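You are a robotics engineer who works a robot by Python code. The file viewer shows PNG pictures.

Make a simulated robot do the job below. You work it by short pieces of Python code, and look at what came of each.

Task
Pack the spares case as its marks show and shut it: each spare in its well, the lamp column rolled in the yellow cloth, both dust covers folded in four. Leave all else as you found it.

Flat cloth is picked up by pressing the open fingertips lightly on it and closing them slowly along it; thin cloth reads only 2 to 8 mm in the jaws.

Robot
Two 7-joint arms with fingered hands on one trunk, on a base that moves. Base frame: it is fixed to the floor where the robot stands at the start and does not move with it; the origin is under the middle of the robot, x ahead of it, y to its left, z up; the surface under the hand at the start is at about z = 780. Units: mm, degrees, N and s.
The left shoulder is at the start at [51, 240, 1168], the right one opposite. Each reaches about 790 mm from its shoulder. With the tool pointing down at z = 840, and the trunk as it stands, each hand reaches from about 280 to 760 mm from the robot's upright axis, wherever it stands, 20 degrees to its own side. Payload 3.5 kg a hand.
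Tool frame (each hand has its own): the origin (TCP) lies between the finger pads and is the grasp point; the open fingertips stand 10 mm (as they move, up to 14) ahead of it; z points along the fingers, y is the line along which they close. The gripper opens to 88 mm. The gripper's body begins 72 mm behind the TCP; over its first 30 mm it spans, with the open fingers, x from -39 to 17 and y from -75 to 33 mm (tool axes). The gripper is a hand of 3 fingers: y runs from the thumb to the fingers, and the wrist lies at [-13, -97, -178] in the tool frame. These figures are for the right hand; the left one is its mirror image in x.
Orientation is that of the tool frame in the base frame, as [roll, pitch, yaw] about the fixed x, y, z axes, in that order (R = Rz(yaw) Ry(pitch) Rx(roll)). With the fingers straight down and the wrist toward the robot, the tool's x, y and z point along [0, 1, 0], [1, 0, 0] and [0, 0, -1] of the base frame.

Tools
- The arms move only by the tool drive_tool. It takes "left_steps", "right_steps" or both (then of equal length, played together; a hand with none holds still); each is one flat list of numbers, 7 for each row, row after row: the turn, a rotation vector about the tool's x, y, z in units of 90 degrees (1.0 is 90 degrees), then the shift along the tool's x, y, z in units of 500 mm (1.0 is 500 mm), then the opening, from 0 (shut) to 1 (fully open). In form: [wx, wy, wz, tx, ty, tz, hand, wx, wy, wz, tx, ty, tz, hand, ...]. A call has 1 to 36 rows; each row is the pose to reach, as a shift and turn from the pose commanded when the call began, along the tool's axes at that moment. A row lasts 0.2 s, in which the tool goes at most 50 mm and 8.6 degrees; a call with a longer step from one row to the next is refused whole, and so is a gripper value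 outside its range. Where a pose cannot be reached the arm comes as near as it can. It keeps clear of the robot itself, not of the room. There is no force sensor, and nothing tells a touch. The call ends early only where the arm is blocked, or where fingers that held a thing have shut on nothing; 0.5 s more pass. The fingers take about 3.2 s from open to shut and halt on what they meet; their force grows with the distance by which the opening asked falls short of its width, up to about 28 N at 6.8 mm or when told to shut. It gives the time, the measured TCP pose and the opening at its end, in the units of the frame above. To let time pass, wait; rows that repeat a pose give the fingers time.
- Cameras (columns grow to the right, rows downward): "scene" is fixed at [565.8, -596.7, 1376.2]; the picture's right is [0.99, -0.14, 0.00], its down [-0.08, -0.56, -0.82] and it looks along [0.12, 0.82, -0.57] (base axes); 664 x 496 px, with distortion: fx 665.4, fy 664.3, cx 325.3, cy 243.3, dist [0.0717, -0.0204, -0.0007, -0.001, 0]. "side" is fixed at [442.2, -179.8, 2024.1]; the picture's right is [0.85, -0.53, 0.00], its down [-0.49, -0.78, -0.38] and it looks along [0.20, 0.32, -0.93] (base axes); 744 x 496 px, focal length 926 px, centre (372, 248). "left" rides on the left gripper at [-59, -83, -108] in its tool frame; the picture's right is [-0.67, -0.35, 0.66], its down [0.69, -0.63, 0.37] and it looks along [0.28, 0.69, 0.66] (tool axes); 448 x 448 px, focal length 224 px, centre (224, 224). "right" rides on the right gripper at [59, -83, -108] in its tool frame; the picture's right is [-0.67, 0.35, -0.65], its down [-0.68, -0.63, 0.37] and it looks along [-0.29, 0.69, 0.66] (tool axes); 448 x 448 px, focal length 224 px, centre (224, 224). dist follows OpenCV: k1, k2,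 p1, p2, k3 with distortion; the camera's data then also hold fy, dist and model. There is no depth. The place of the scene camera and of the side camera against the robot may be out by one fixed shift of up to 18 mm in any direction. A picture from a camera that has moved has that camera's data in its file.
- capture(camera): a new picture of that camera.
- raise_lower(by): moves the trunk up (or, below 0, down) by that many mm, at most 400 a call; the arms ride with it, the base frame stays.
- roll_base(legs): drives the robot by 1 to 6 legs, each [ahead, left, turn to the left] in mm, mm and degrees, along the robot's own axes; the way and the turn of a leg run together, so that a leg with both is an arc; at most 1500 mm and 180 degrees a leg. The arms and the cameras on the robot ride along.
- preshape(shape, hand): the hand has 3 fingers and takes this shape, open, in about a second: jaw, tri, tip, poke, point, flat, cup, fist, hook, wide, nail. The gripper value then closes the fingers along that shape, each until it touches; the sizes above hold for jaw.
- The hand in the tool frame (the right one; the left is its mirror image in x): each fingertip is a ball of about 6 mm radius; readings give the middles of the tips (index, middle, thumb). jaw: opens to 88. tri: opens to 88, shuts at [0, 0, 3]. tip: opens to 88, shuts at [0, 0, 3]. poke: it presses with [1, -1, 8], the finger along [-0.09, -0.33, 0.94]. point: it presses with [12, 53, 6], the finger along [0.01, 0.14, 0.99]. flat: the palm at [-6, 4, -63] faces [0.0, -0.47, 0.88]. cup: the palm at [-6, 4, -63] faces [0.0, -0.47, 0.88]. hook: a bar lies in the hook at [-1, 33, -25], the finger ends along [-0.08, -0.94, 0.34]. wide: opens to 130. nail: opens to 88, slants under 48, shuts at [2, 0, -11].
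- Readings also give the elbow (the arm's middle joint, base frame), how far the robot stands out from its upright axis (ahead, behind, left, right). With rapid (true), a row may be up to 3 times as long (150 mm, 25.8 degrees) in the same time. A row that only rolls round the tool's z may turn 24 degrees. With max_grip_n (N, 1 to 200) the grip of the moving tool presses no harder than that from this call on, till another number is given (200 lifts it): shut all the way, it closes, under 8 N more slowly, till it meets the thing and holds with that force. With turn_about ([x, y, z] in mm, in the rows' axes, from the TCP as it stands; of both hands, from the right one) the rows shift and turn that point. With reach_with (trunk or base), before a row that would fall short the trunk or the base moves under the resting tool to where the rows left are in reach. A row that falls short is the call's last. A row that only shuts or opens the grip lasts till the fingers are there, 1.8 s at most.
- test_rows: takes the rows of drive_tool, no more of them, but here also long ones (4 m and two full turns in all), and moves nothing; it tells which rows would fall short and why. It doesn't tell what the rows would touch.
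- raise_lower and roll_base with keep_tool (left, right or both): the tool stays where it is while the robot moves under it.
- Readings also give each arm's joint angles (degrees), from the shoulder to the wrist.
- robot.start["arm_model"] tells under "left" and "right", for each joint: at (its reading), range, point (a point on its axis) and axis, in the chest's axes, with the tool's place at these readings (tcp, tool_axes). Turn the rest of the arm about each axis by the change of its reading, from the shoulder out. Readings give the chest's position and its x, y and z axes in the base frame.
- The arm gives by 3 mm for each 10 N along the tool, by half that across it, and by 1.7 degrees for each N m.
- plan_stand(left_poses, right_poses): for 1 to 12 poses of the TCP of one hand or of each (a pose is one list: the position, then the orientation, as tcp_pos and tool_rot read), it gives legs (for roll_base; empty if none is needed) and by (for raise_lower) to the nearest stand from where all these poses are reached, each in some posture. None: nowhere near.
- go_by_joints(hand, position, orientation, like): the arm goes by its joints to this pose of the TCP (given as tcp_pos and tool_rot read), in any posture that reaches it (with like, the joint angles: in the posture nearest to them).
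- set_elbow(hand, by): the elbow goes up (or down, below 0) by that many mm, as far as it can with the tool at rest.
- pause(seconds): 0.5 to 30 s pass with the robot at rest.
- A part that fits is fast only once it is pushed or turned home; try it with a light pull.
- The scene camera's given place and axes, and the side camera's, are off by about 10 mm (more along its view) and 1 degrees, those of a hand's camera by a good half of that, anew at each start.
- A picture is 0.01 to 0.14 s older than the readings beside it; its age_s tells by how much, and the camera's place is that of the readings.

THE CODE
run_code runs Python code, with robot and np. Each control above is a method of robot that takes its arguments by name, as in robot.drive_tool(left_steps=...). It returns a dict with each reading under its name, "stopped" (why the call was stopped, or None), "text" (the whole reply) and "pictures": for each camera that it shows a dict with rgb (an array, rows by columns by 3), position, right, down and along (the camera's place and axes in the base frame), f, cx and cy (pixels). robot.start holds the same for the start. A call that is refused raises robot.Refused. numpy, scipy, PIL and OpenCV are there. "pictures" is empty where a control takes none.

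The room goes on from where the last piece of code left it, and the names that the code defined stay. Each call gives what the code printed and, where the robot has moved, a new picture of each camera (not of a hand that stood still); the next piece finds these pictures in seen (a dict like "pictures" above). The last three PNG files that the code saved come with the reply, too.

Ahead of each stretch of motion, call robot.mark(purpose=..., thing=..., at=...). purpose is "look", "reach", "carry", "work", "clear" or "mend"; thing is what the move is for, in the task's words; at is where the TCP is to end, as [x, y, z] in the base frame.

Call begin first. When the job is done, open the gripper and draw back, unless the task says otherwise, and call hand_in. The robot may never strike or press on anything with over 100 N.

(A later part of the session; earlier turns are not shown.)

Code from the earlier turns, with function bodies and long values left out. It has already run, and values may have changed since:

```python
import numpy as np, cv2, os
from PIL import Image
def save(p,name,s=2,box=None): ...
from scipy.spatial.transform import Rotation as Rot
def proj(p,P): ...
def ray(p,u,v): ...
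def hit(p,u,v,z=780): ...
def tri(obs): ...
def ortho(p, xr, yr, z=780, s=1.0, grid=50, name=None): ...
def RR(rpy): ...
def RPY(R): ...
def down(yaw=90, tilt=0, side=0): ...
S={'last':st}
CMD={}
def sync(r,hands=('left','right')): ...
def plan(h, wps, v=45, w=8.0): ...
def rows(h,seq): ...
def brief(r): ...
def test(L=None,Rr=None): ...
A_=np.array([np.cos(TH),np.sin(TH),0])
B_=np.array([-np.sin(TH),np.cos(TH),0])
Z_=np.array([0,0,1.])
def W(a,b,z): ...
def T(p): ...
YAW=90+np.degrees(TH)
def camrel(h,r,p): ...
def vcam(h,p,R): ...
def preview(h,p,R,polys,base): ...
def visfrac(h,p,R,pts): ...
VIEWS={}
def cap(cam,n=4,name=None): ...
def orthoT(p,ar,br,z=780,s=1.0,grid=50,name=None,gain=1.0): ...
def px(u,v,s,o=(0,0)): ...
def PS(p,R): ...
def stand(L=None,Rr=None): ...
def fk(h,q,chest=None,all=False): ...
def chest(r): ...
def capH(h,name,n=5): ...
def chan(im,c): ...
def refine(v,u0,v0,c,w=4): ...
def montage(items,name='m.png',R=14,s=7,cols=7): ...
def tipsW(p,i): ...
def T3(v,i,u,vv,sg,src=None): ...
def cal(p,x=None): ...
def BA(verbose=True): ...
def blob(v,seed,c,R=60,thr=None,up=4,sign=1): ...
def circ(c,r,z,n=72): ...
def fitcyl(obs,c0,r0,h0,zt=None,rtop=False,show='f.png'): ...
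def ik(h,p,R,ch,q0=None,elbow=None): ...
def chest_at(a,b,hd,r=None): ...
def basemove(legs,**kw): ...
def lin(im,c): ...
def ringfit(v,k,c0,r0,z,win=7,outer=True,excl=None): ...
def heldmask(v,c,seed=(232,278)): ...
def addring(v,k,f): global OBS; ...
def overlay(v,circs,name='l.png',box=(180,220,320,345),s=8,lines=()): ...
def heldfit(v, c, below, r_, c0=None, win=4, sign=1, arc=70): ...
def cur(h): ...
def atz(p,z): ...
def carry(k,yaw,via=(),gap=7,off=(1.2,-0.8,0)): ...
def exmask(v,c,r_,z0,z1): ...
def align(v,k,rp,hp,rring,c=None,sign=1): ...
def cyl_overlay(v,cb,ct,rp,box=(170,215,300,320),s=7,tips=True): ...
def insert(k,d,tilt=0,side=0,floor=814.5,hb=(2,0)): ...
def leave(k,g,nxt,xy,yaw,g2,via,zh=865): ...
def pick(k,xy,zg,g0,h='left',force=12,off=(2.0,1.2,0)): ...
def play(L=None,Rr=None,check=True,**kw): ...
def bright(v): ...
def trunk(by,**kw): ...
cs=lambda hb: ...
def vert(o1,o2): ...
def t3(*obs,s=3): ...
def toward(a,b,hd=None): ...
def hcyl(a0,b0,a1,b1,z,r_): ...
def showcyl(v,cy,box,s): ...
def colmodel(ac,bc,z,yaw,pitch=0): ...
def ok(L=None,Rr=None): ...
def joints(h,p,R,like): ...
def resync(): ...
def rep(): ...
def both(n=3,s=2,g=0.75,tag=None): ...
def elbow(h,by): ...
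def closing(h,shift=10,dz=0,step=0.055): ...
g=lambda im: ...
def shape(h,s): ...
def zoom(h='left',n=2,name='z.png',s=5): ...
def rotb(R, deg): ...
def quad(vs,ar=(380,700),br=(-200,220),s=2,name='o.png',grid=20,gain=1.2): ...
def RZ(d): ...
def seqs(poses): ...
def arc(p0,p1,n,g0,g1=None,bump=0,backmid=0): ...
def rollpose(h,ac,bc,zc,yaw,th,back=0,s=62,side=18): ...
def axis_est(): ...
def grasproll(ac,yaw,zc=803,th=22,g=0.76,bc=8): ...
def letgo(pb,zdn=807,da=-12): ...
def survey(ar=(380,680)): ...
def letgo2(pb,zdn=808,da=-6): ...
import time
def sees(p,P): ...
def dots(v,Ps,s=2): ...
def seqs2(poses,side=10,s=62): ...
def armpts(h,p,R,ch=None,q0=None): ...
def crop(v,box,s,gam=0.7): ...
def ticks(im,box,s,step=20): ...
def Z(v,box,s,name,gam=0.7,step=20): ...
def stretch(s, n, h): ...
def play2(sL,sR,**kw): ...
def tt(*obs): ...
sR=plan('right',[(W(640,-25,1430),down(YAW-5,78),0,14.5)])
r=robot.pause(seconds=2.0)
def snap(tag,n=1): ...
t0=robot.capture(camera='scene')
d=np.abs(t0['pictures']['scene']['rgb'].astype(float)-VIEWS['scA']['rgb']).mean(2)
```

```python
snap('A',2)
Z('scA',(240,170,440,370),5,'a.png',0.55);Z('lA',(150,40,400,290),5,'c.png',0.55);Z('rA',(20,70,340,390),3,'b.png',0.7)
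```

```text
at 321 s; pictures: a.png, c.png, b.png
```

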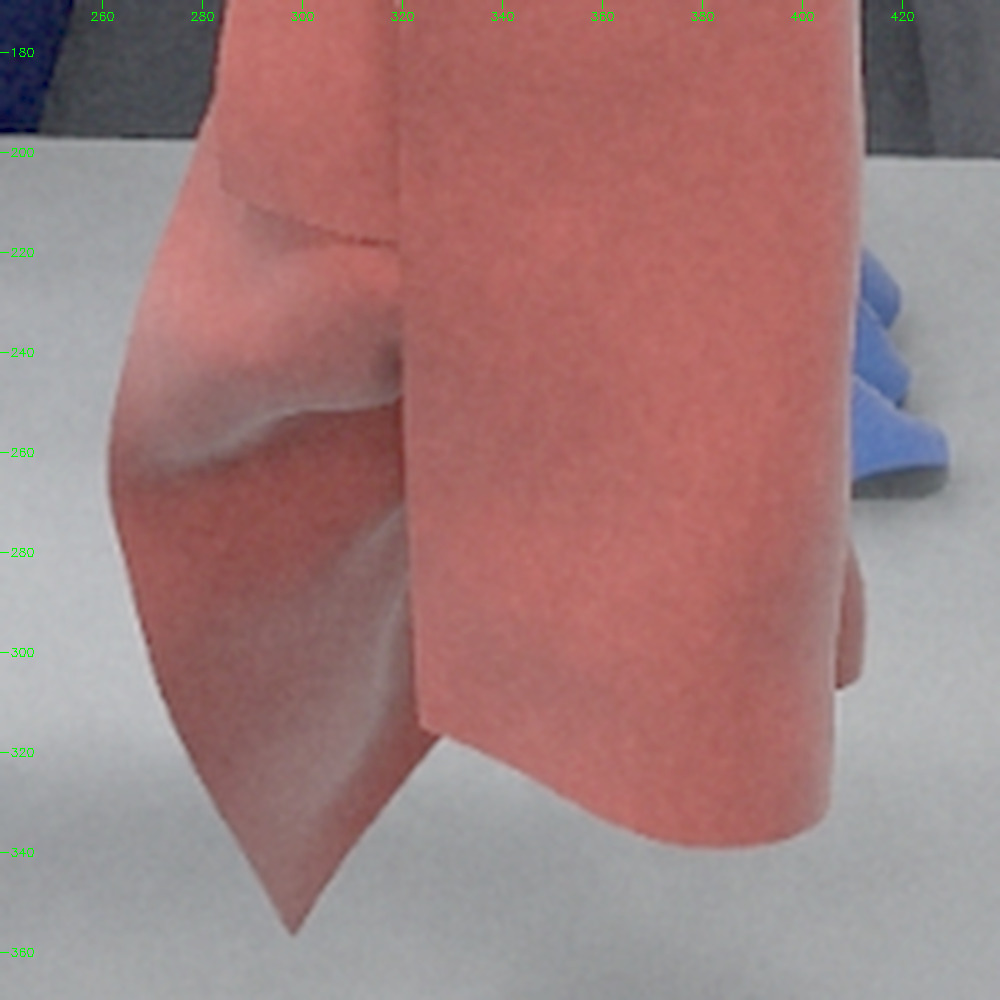

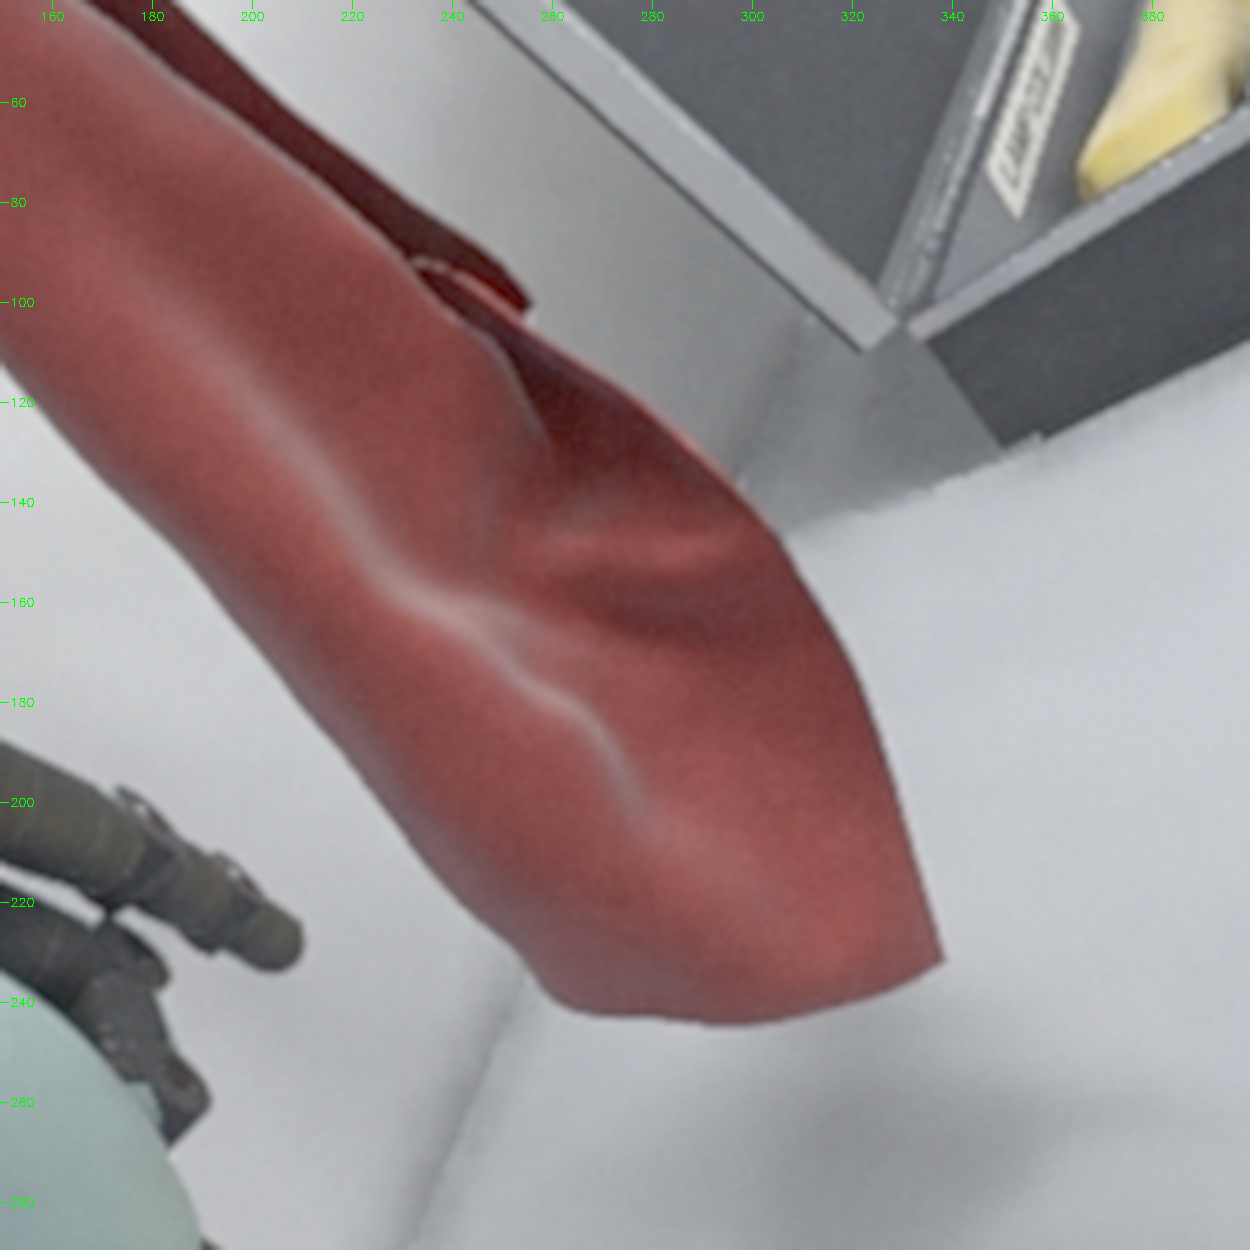

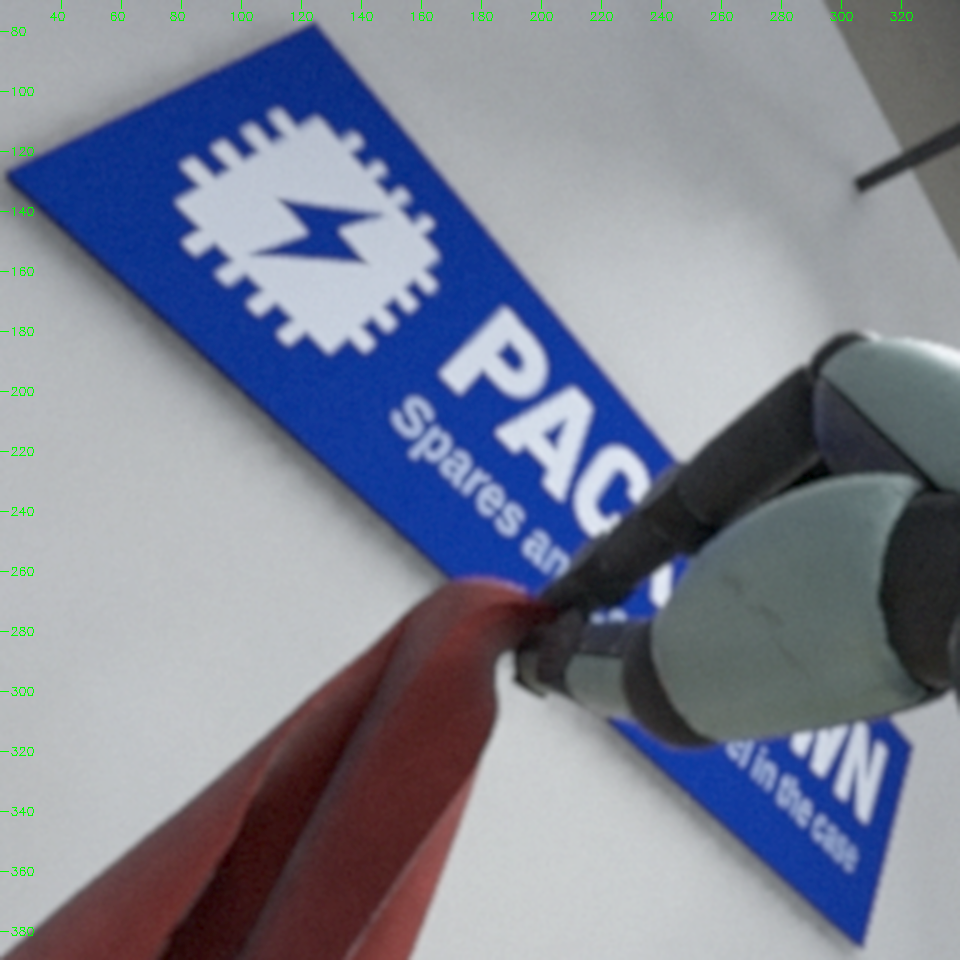

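```python
tip=tt(('scA',298,357),('lA',338.5,232))
c=tt(('scA',323.7,314.5),('lA',256,100))
c=tt(('scA',323.7,314.5),('lA',252,93))
# epipolar line of scene points in the left view
def epi(v1,u,w,v2,zs):
    return [(z,T(hit(cal(v1),u,w,z)).round().tolist(),proj(cal(v2),hit(cal(v1),u,w,z)).round(1).tolist()) for z in zs]
for x in epi('scA',323.7,314.5,'lA',(960,980,1000,1020,1040)):print(x)
print()
for x in epi('scA',405,333,'lA',(940,960,980,1000)):print(x)
print()
for x in epi('scA',284,207,'lA',(1000,1020,1040,1060)):print(x)
print(T(VIEWS['lA']['position']))
```

```text
[605.8  18.6 867.1] [[0.6, -0.3], [0.5, -0.1]]
[ 652.7 -132.2 1069.1] [[17.1, -14.3], [9.1, -3.2]]
[ 654.6 -142.2 1079.6] [[19.7, -16.9], [10.2, -3.6]]
(960, [635.0, -20.0, 960.0], [294.8, 182.4])
(980, [636.0, -44.0, 980.0], [290.6, 164.2])
(1000, [637.0, -67.0, 1000.0], [286.5, 146.3])
(1020, [638.0, -91.0, 1020.0], [282.5, 128.8])
(1040, [640.0, -114.0, 1040.0], [278.6, 111.6])

(940, [713.0, -20.0, 940.0], [268.9, 201.5])
(960, [710.0, -43.0, 960.0], [266.8, 186.0])
(980, [708.0, -65.0, 980.0], [264.6, 170.5])
(1000, [705.0, -87.0, 1000.0], [262.5, 155.0])

(1000, [586.0, 108.0, 1000.0], [275.5, 230.0])
(1020, [590.0, 75.0, 1020.0], [270.8, 197.6])
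(1040, [594.0, 42.0, 1040.0], [266.5, 167.6])
(1060, [598.0, 9.0, 1060.0], [262.4, 139.6])
[ 412.82  235.36 1141.  ]
at 321 s; pictures: none, as the robot has not moved
```

```python
c0=tt(('scA',387,413),('lA',302.5,206.5));print(np.linalg.norm(c0-[742,-49,1310]))
c0=tt(('scA',397.5,415),('l137',304.5,210));print(np.linalg.norm(c0-[742,-49,1310]))
P0=T(np.array(S['last']['right_tcp_pos']));print(P0)
for z in (960,970,980,990,1000,1010):
    X=T(hit(cal('scA'),323.7,314.5,z));print(X.round(),np.linalg.norm(X-P0).round())
Z('siA',(440,340,640,496),6,'b.png',0.55);Z('rA',(0,240,220,448),5,'a.png',0.55)
```

```text
[697.8 -57.3 869.7] [[-0.0, 0.0], [-0.0, 0.0]]
442.5782893143678
[705.3 -54.4 860.5] [[-3.4, 2.4], [-2.1, 0.4]]
451.042311089891
[ 638.56  -26.06 1432.2 ]
[635. -20. 960.] 472.0
[635. -32. 970.] 462.0
[636. -44. 980.] 453.0
[637. -55. 990.] 443.0
[ 637.  -67. 1000.] 434.0
[ 638.  -79. 1010.] 425.0
at 321 s; pictures: b.png, a.png
```

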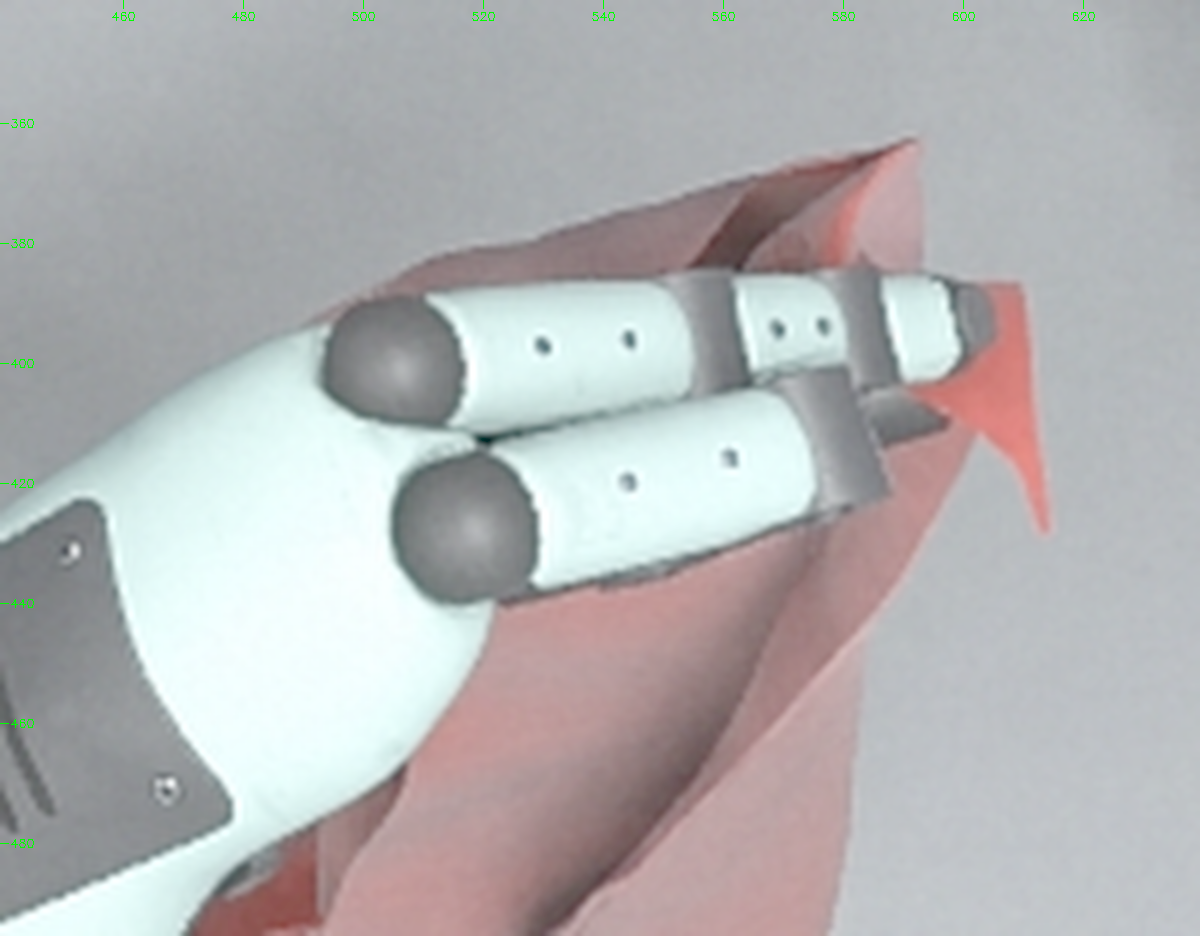

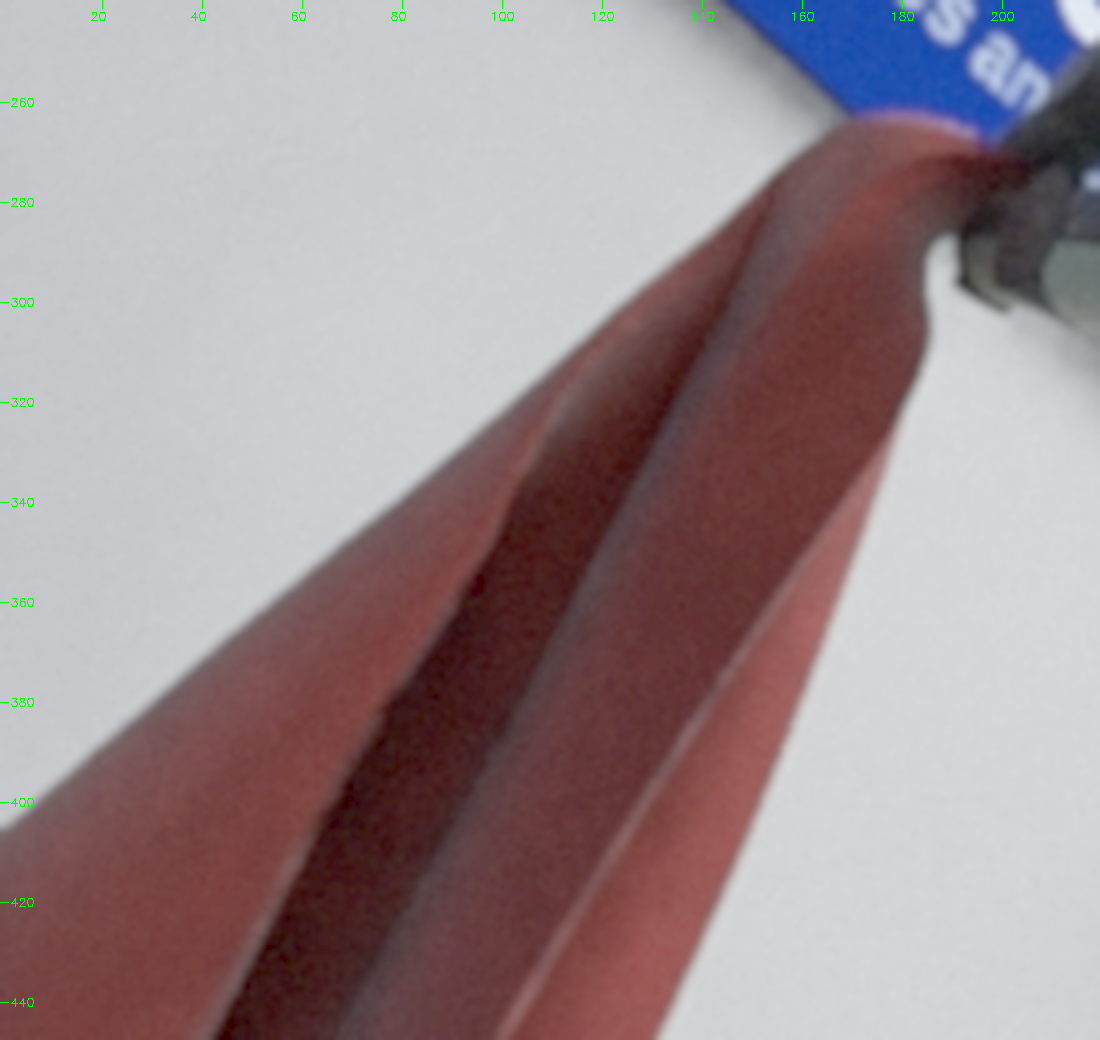

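```python
def shake(h,hd,pitch):
    # handshake pose: z heading hd (table frame), pitched down; fingers on the hand's own outer side
    c,s_=np.cos(np.radians(hd)),np.sin(np.radians(hd));f=c*A_+s_*B_;l=-s_*A_+c*B_
    z=np.cos(np.radians(pitch))*f-np.sin(np.radians(pitch))*Z_;y=l if h=='left' else -l
    return np.array([np.cross(y,z),y,z]).T
def slerp(R0,R1,t): return R0@Rot.from_rotvec(Rot.from_matrix(R0.T@R1).as_rotvec()*t).as_matrix()
def curve(h,P,R1,g1,n,e=1.0):
    # smooth Bezier through control points P, orientation slerped
    p0,R0,g0=CMD[h];C=[p0]+[np.array(x) for x in P];out=[]
    for i in range(1,n+1):
        t=i/n;Q=list(C)
        while len(Q)>1: Q=[a+(b-a)*t for a,b in zip(Q,Q[1:])]
        out.append((Q[0],slerp(R0,R1,min(1,t*e)),g0+(g1-g0)*t))
    return out
sync(S['last'],['left'])
Rp=shake('left',-8,25);Pp=W(655,-55,1010)-3*Rp[:,2]
print(np.degrees(Rot.from_matrix(CMD['left'][1].T@Rp).magnitude()))
sL=curve('left',[W(470,130,1080),W(470,-30,1075),Pp-80*Rp[:,2]],Rp,0.5,18)
print(ok(L=sL+[(Pp,Rp,0.5)]))
q=S['last']['left_joint angles']
for p,R,_ in sL[2::3]+[(Pp,Rp,0)]:
    o=armpts('left',p,R,q0=q);q=o[0];print(T(p).round(),o)
```

```text
125.236268048096
True
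[ 510.  156. 1074.] (array([ 25.,  55.,   1., 122.,  83., -66.,  34.]), np.float64(0.0), 'sh', [58.0, 156.0, 1180.0], 'el', [165.0, 396.0, 1029.0], 'wr', [375.0, 267.0, 1177.0])
[ 494.  107. 1075.] (array([ 22.,  37.,  -1., 136.,  56., -80.,  64.]), np.float64(0.0), 'sh', [58.0, 156.0, 1180.0], 'el', [169.0, 327.0, 956.0], 'wr', [330.0, 196.0, 1154.0])
[ 492.   56. 1073.] (array([ 22.,  15., -12., 140.,  26., -91.,  82.]), np.float64(0.0), 'sh', [58.0, 156.0, 1180.0], 'el', [170.0, 218.0, 906.0], 'wr', [307.0, 110.0, 1134.0])
[ 505.   10. 1067.] (array([ 23.,  -0., -24., 132.,  -5., -94., 101.]), np.float64(0.0), 'sh', [58.0, 156.0, 1180.0], 'el', [166.0, 135.0, 898.0], 'wr', [310.0, 21.0, 1120.0])
[ 534.  -26. 1058.] (array([ 27., -13., -27., 116., -26., -96., 124.]), np.float64(0.0), 'sh', [59.0, 156.0, 1180.0], 'el', [173.0, 67.0, 915.0], 'wr', [341.0, -59.0, 1111.0])
[ 581.  -45. 1045.] (array([  39.,  -20.,  -21.,   94.,  -32., -104.,  153.]), np.float64(0.0), 'sh', [63.0, 156.0, 1182.0], 'el', [208.0, 24.0, 951.0], 'wr', [402.0, -117.0, 1109.0])
[ 652.  -55. 1011.] (array([ 50., -16., -15.,  72., -31., -96., 162.]), np.float64(0.0), 'sh', [66.0, 155.0, 1184.0], 'el', [254.0, 32.0, 981.0], 'wr', [474.0, -127.0, 1075.0])
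at 321 s; pictures: scene, side
```

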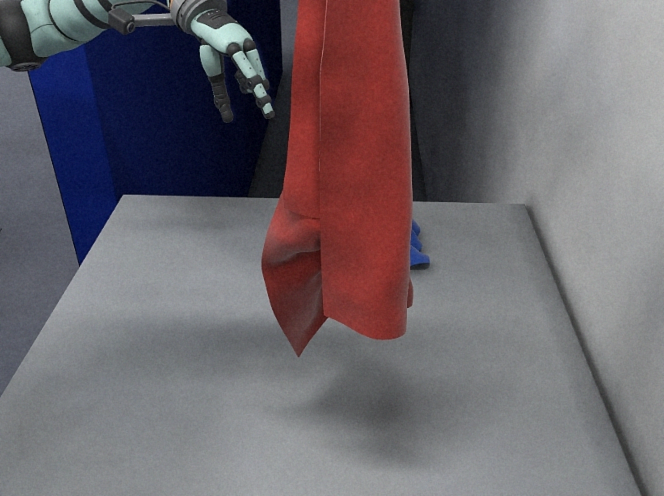

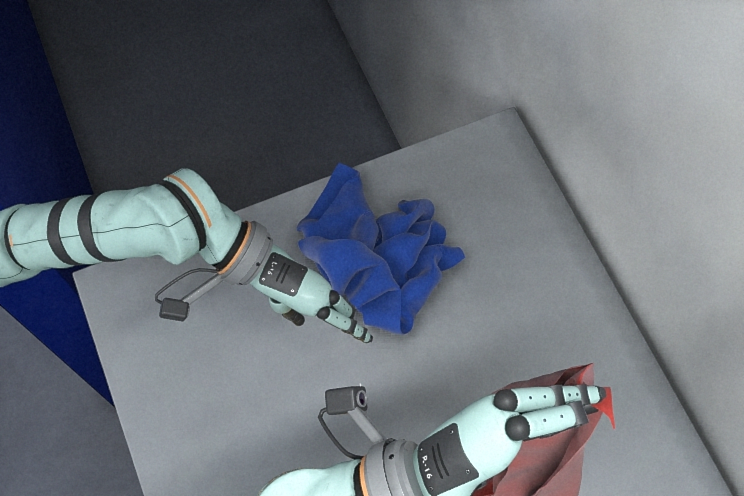

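```python
robot.mark(purpose='reach',thing='red dust cover',at=Pp.round().tolist())
r=play(L=sL);print(T(np.array(r['left_elbow'])).round())
snap('A',2)
Z('scA',(140,130,440,380),4,'a.png',0.55);Z('lA',(140,150,400,410),4,'c.png',0.55)
for x in epi('scA',323.7,314.5,'lA',(970,980,990,1000,1010)):print(x)
```

```text
t=325.5 stop=None
 left: [565.2, -141.2, 1044.9] [-179.8, 65.1, 163.0] w=43.1 el=[251.0, 25.0, 956.0] q=[44.3, -9.0, -29.7, 95.4, -12.6, -120.6, 167.8]
 right: [625.5, -133.4, 1432.0] [102.2, -0.3, 75.4] w=0.0 el=[322.0, -292.0, 1198.0] q=[95.5, 6.6, -28.9, 74.4, -11.5, -81.8, 77.3]
 base=[-4.6, -89.5, -8.9] chest=[1.5, -87.7, 1181.6] trunk=[-258.0, 197.0]
[243.  66. 956.]
(970, [635.0, -32.0, 970.0], [234.1, 296.9])
(980, [636.0, -44.0, 980.0], [244.3, 300.8])
(990, [637.0, -55.0, 990.0], [255.7, 305.1])
(1000, [637.0, -67.0, 1000.0], [268.6, 310.0])
(1010, [638.0, -79.0, 1010.0], [283.2, 315.5])
at 326 s; pictures: scene, left, side, a.png, c.png
```

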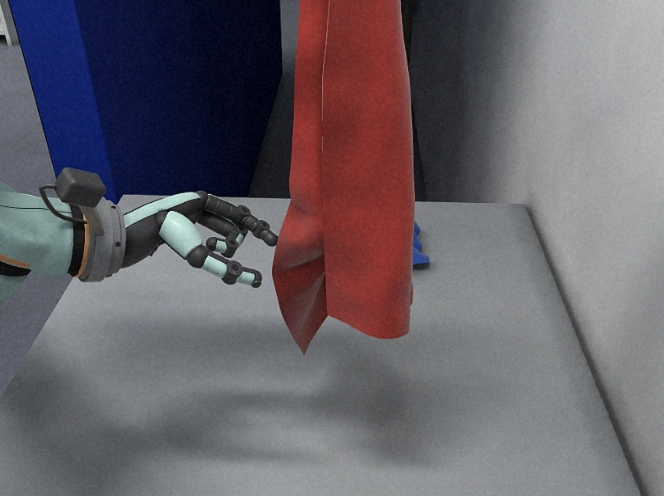

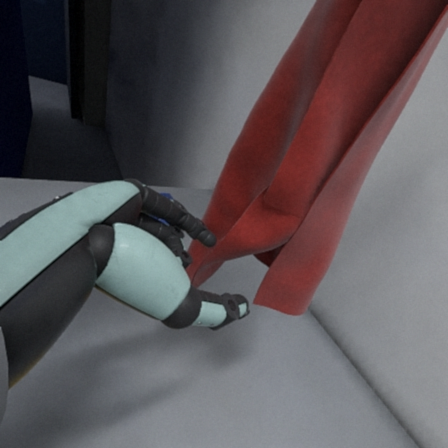

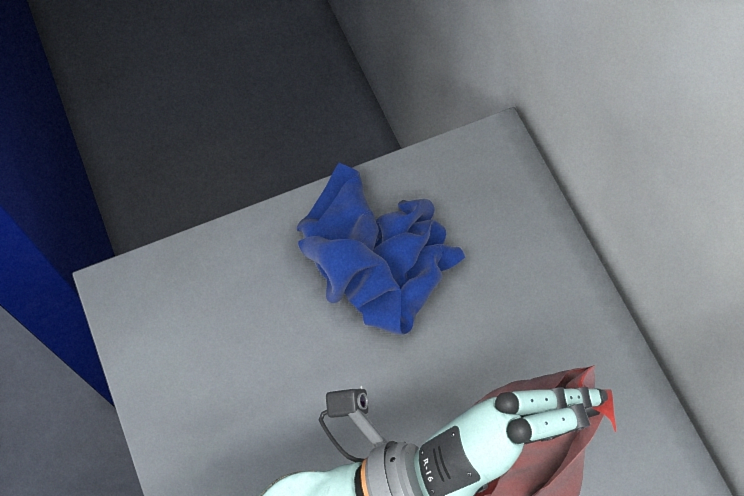

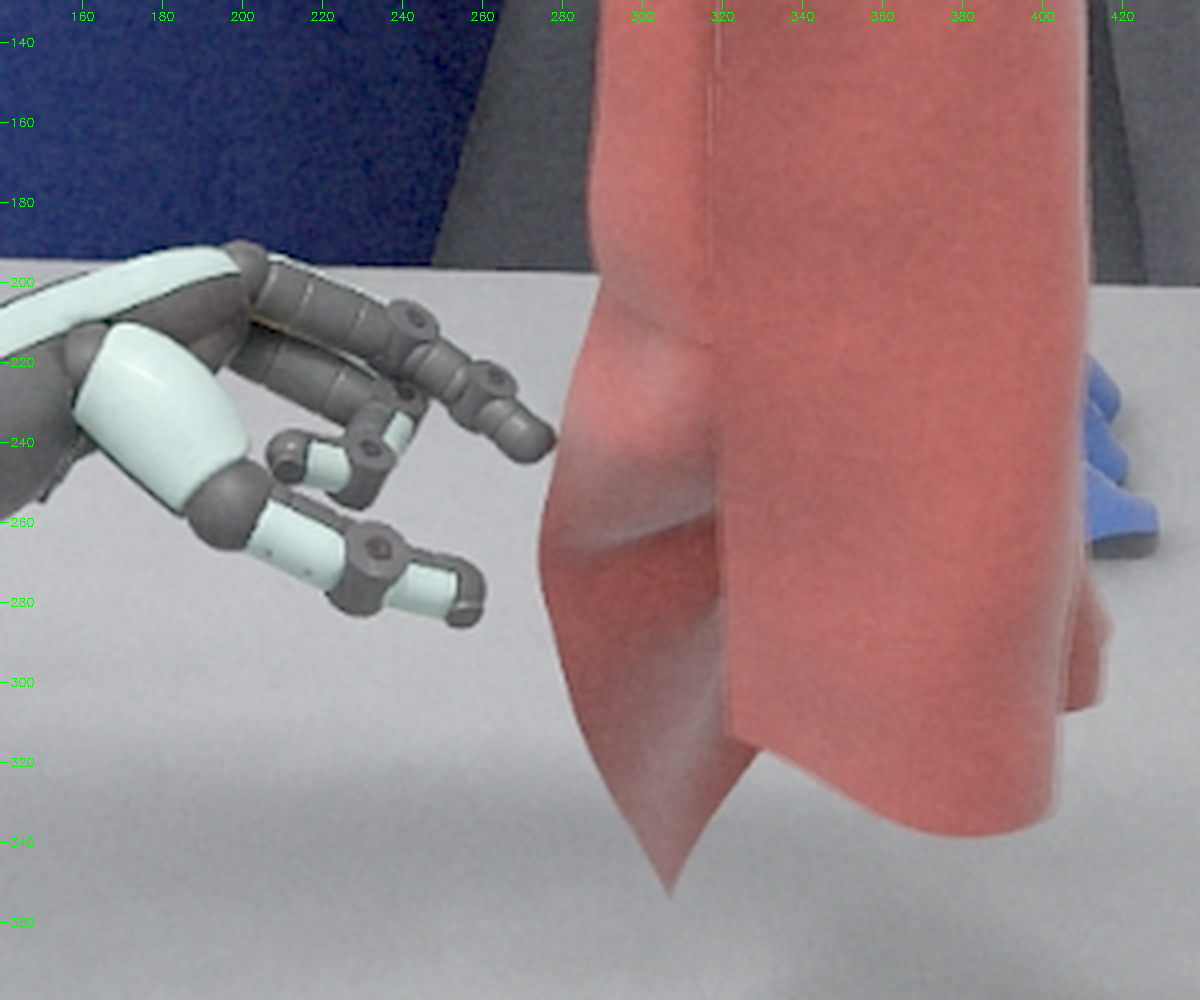

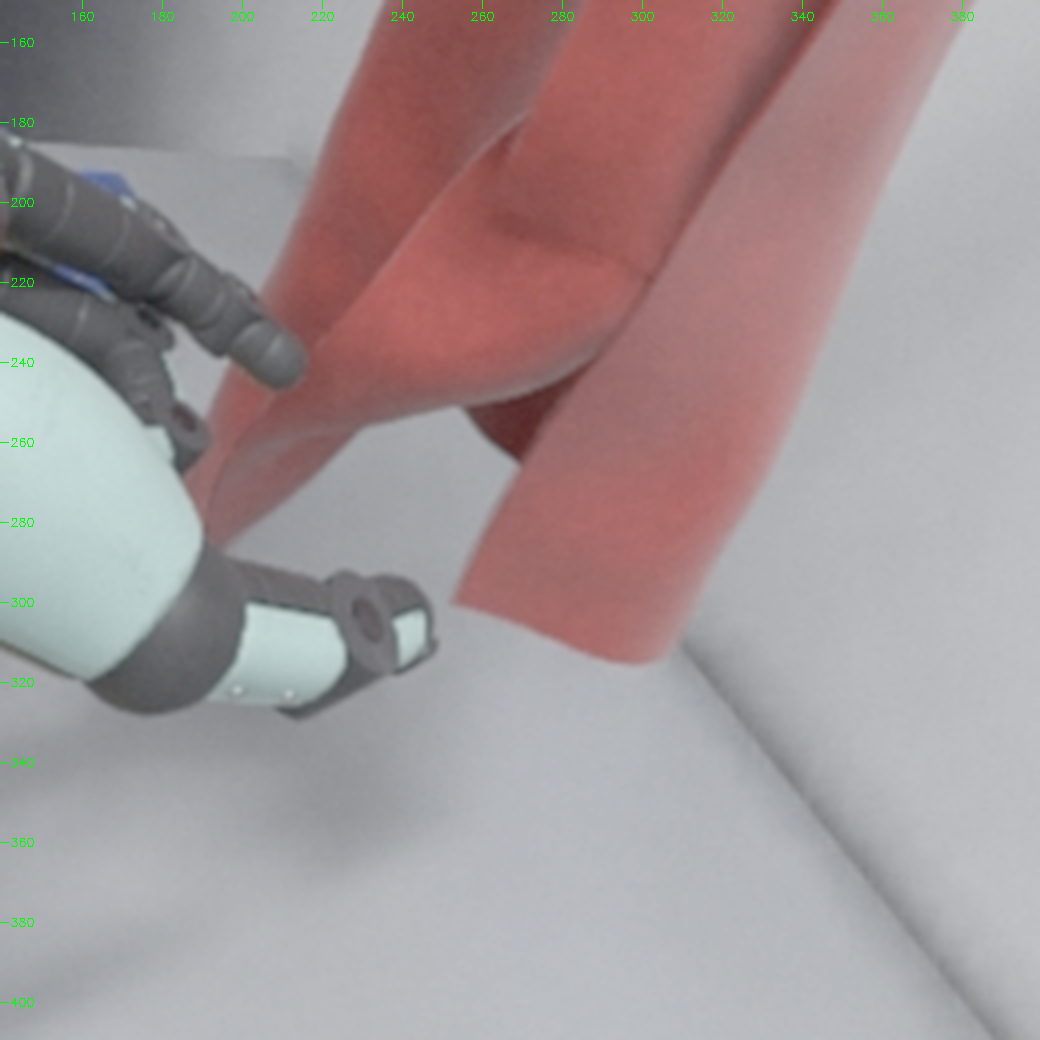

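```python
tt(('scA',321,313),('lA',252.3,300))
ims=[]
for i in range(4):
    capH('left','lA',1);cap('scene',1,'scA')
    ims.append(np.vstack([ticks(crop('scA',(295,285,375,345),6),(295,285,375,345),6,10),ticks(crop('lA',(230,270,310,330),6),(230,270,310,330),6,10)]));time.sleep(0.25)
Image.fromarray(np.hstack(ims)).save('o.png')
```

```text
[634.8 -51.2 990. ] [[0.9, -1.6], [-0.5, 1.7]]
at 327 s; pictures: o.png
```

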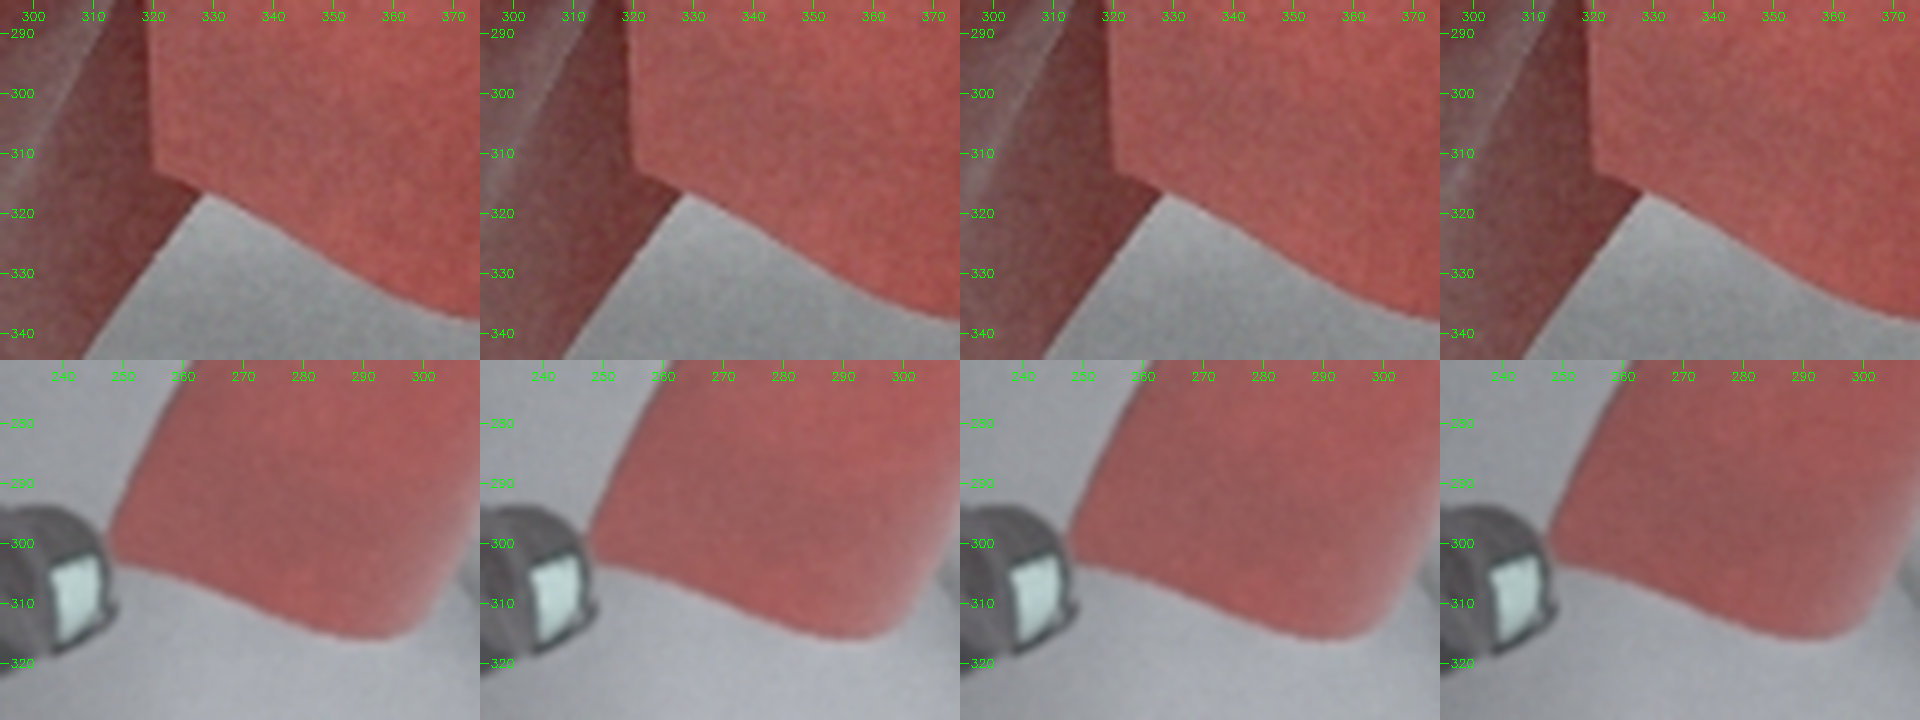

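```python
c=tt(('scA',320,313),('lA',245.5,302))
for u,w in ((340,322.5),(360,333.5),(380,338)):
    print(epi('scA',u,w,'lA',(975,985,995,1005)))
```

```text
[632.9 -47.4 984.7] [[-0.1, 0.1], [0.0, -0.1]]
[(975, [651.0, -48.0, 975.0], [255.8, 303.6]), (985, [651.0, -60.0, 985.0], [267.0, 307.8]), (995, [651.0, -71.0, 995.0], [279.5, 312.5]), (1005, [652.0, -83.0, 1005.0], [293.7, 317.7])]
[(975, [669.0, -62.0, 975.0], [276.4, 310.8]), (985, [669.0, -73.0, 985.0], [288.1, 315.1]), (995, [668.0, -84.0, 995.0], [301.3, 320.0]), (1005, [668.0, -95.0, 1005.0], [316.2, 325.5])]
[(975, [686.0, -67.0, 975.0], [290.7, 310.4]), (985, [686.0, -78.0, 985.0], [302.5, 314.6]), (995, [685.0, -89.0, 995.0], [315.7, 319.3]), (1005, [684.0, -100.0, 1005.0], [330.6, 324.6])]
at 327 s; pictures: none, as the robot has not moved
```

```python
Rp=shake('left',-14,24);Pp=W(652,-53.5,999)-3*Rp[:,2]
r=play(L=plan('left',[(Pp-40*Rp[:,2],Rp,0.45,24),(Pp,Rp,0.42,14)]),quiet=True)
capH('left','lA',1)
r=play(L=plan('left',[(None,None,0)]*2),max_grip_n=15)
snap('B',1)
Image.fromarray(np.hstack([crop('lA',(150,170,370,390),3,.55),crop('lB',(150,170,370,390),3,.55),crop('scB',(210,170,430,390),3,.55)])).save('o.png')
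```

```text
t=331.8 stop=None
 left: [631.3, -160.0, 1000.4] [179.5, 65.8, 156.2] w=0.0 el=[295.0, 53.0, 979.0] q=[51.5, -0.1, -34.0, 79.6, -6.3, -104.8, 173.1]
 right: [624.7, -132.8, 1432.4] [102.2, -0.3, 75.4] w=0.0 el=[322.0, -292.0, 1198.0] q=[95.5, 6.6, -28.9, 74.4, -11.5, -81.8, 77.3]
 base=[-4.6, -89.5, -8.9] chest=[0.9, -87.2, 1181.6] trunk=[-258.0, 197.0]
at 332 s; pictures: scene, left, side, o.png
```

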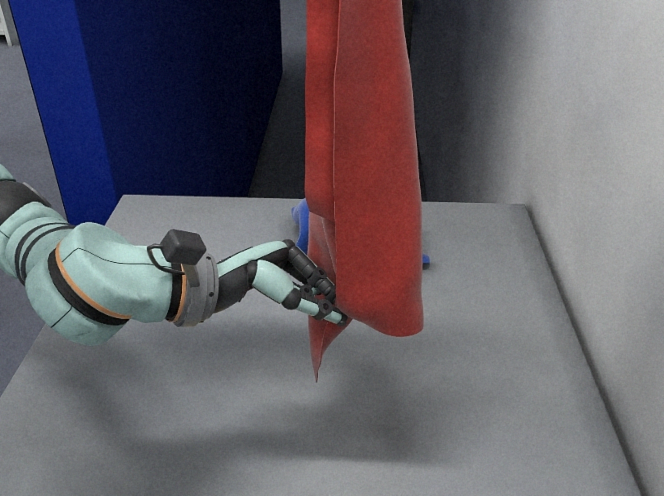

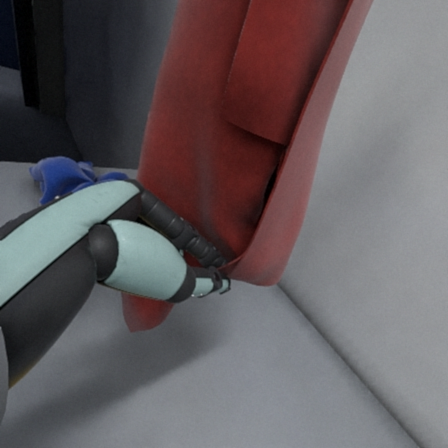

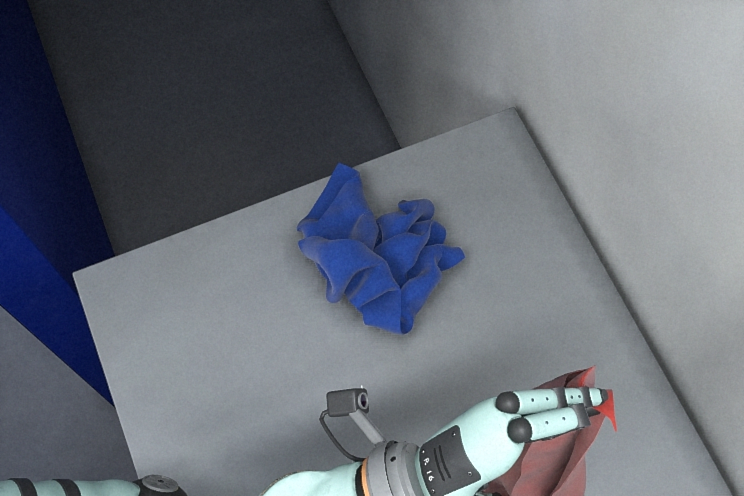

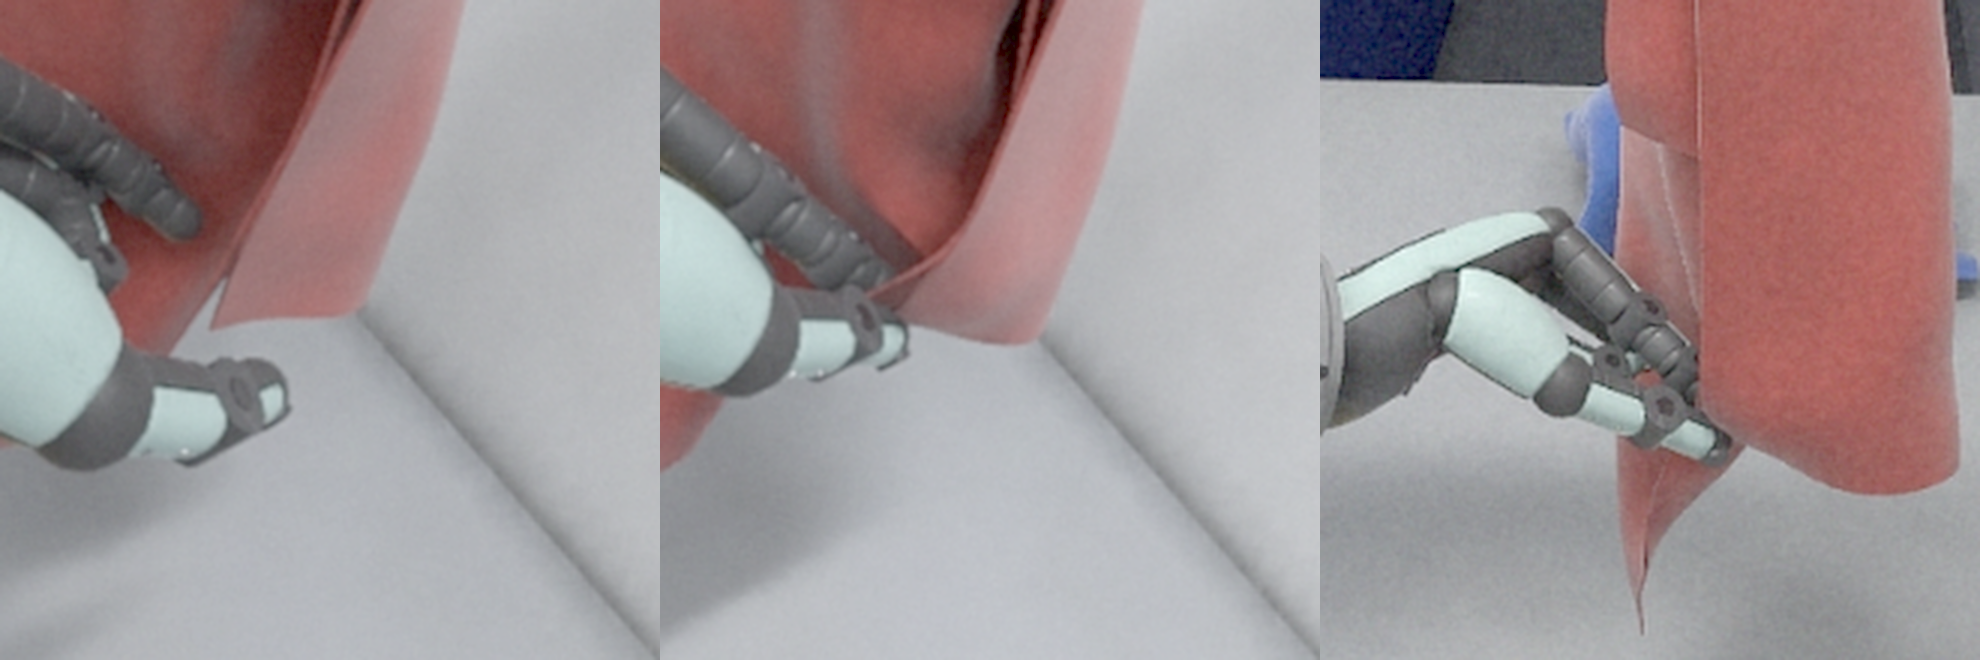

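```python
snap('B',4)
r=S['last'];tp=np.array(r['left_tcp_pos'])+np.array(r['left_fingertips'])@RR(r['left_tool_rot']).T;print(T(tp).round(1),r['left_fingertips'])
def marked(v,box,s,P,gam=.55):
    im=ticks(crop(v,box,s,gam),box,s,10)
    for X in P:
        u=(proj(cal(v),X)-box[:2]+.5)*s;cv2.circle(im,(int(u[0]),int(u[1])),3,(0,255,255),-1)
    return im
P=[tp[0],tp[2],(tp[0]+tp[2])/2]
Image.fromarray(np.hstack([marked('lB',(180,230,280,320),9,P),marked('scB',(290,260,390,350),9,P)])).save('o.png')
```

```text
[[ 651.6  -53.4 1001. ]
 [ 603.6  -45.3 1013.4]
 [ 647.8  -62.2  995.8]] [[-1.5, 0.8, 2.0], [7.0, -2.8, -47.4], [3.8, -8.7, 2.6]]
at 333 s; pictures: o.png
```

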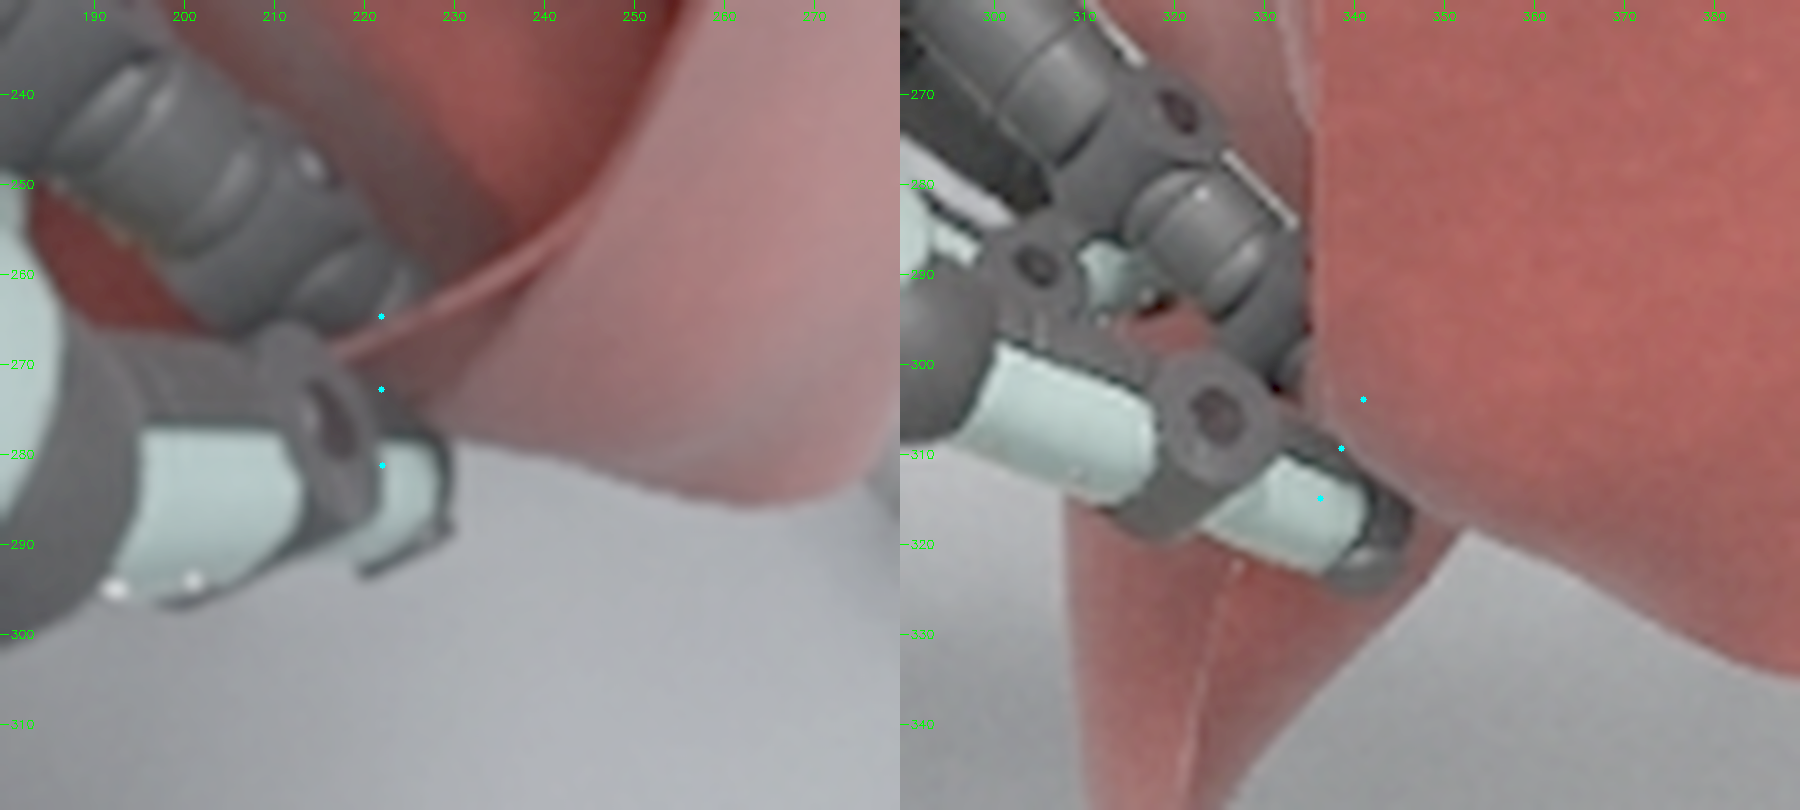

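```python
robot.mark(purpose='mend',thing='red dust cover',at=W(668,-62,1006).round().tolist())
r=play(L=plan('left',[(None,None,0.27)]),quiet=True)
Pp=W(668,-63,1007)-3*Rp[:,2]
r=play(L=plan('left',[(Pp,Rp,0.27,8)]),quiet=True)
snap('B',2)
r=S['last'];tp=np.array(r['left_tcp_pos'])+np.array(r['left_fingertips'])@RR(r['left_tool_rot']).T;print(T(tp).round(1),r['left_fingertips'])
P=[tp[0],tp[2],(tp[0]+tp[2])/2]
Image.fromarray(np.hstack([marked('lB',(170,210,290,330),7,P),marked('scB',(290,250,410,370),7,P)])).save('o.png')
```

```text
[[ 672.   -46.8 1007.6]
 [ 626.7  -57.3 1019.6]
 [ 664.6  -81.5 1006.3]] [[0.1, 17.6, 2.7], [6.0, -3.3, -40.1], [0.7, -17.9, 4.1]]
at 336 s; pictures: scene, left, side, o.png
```

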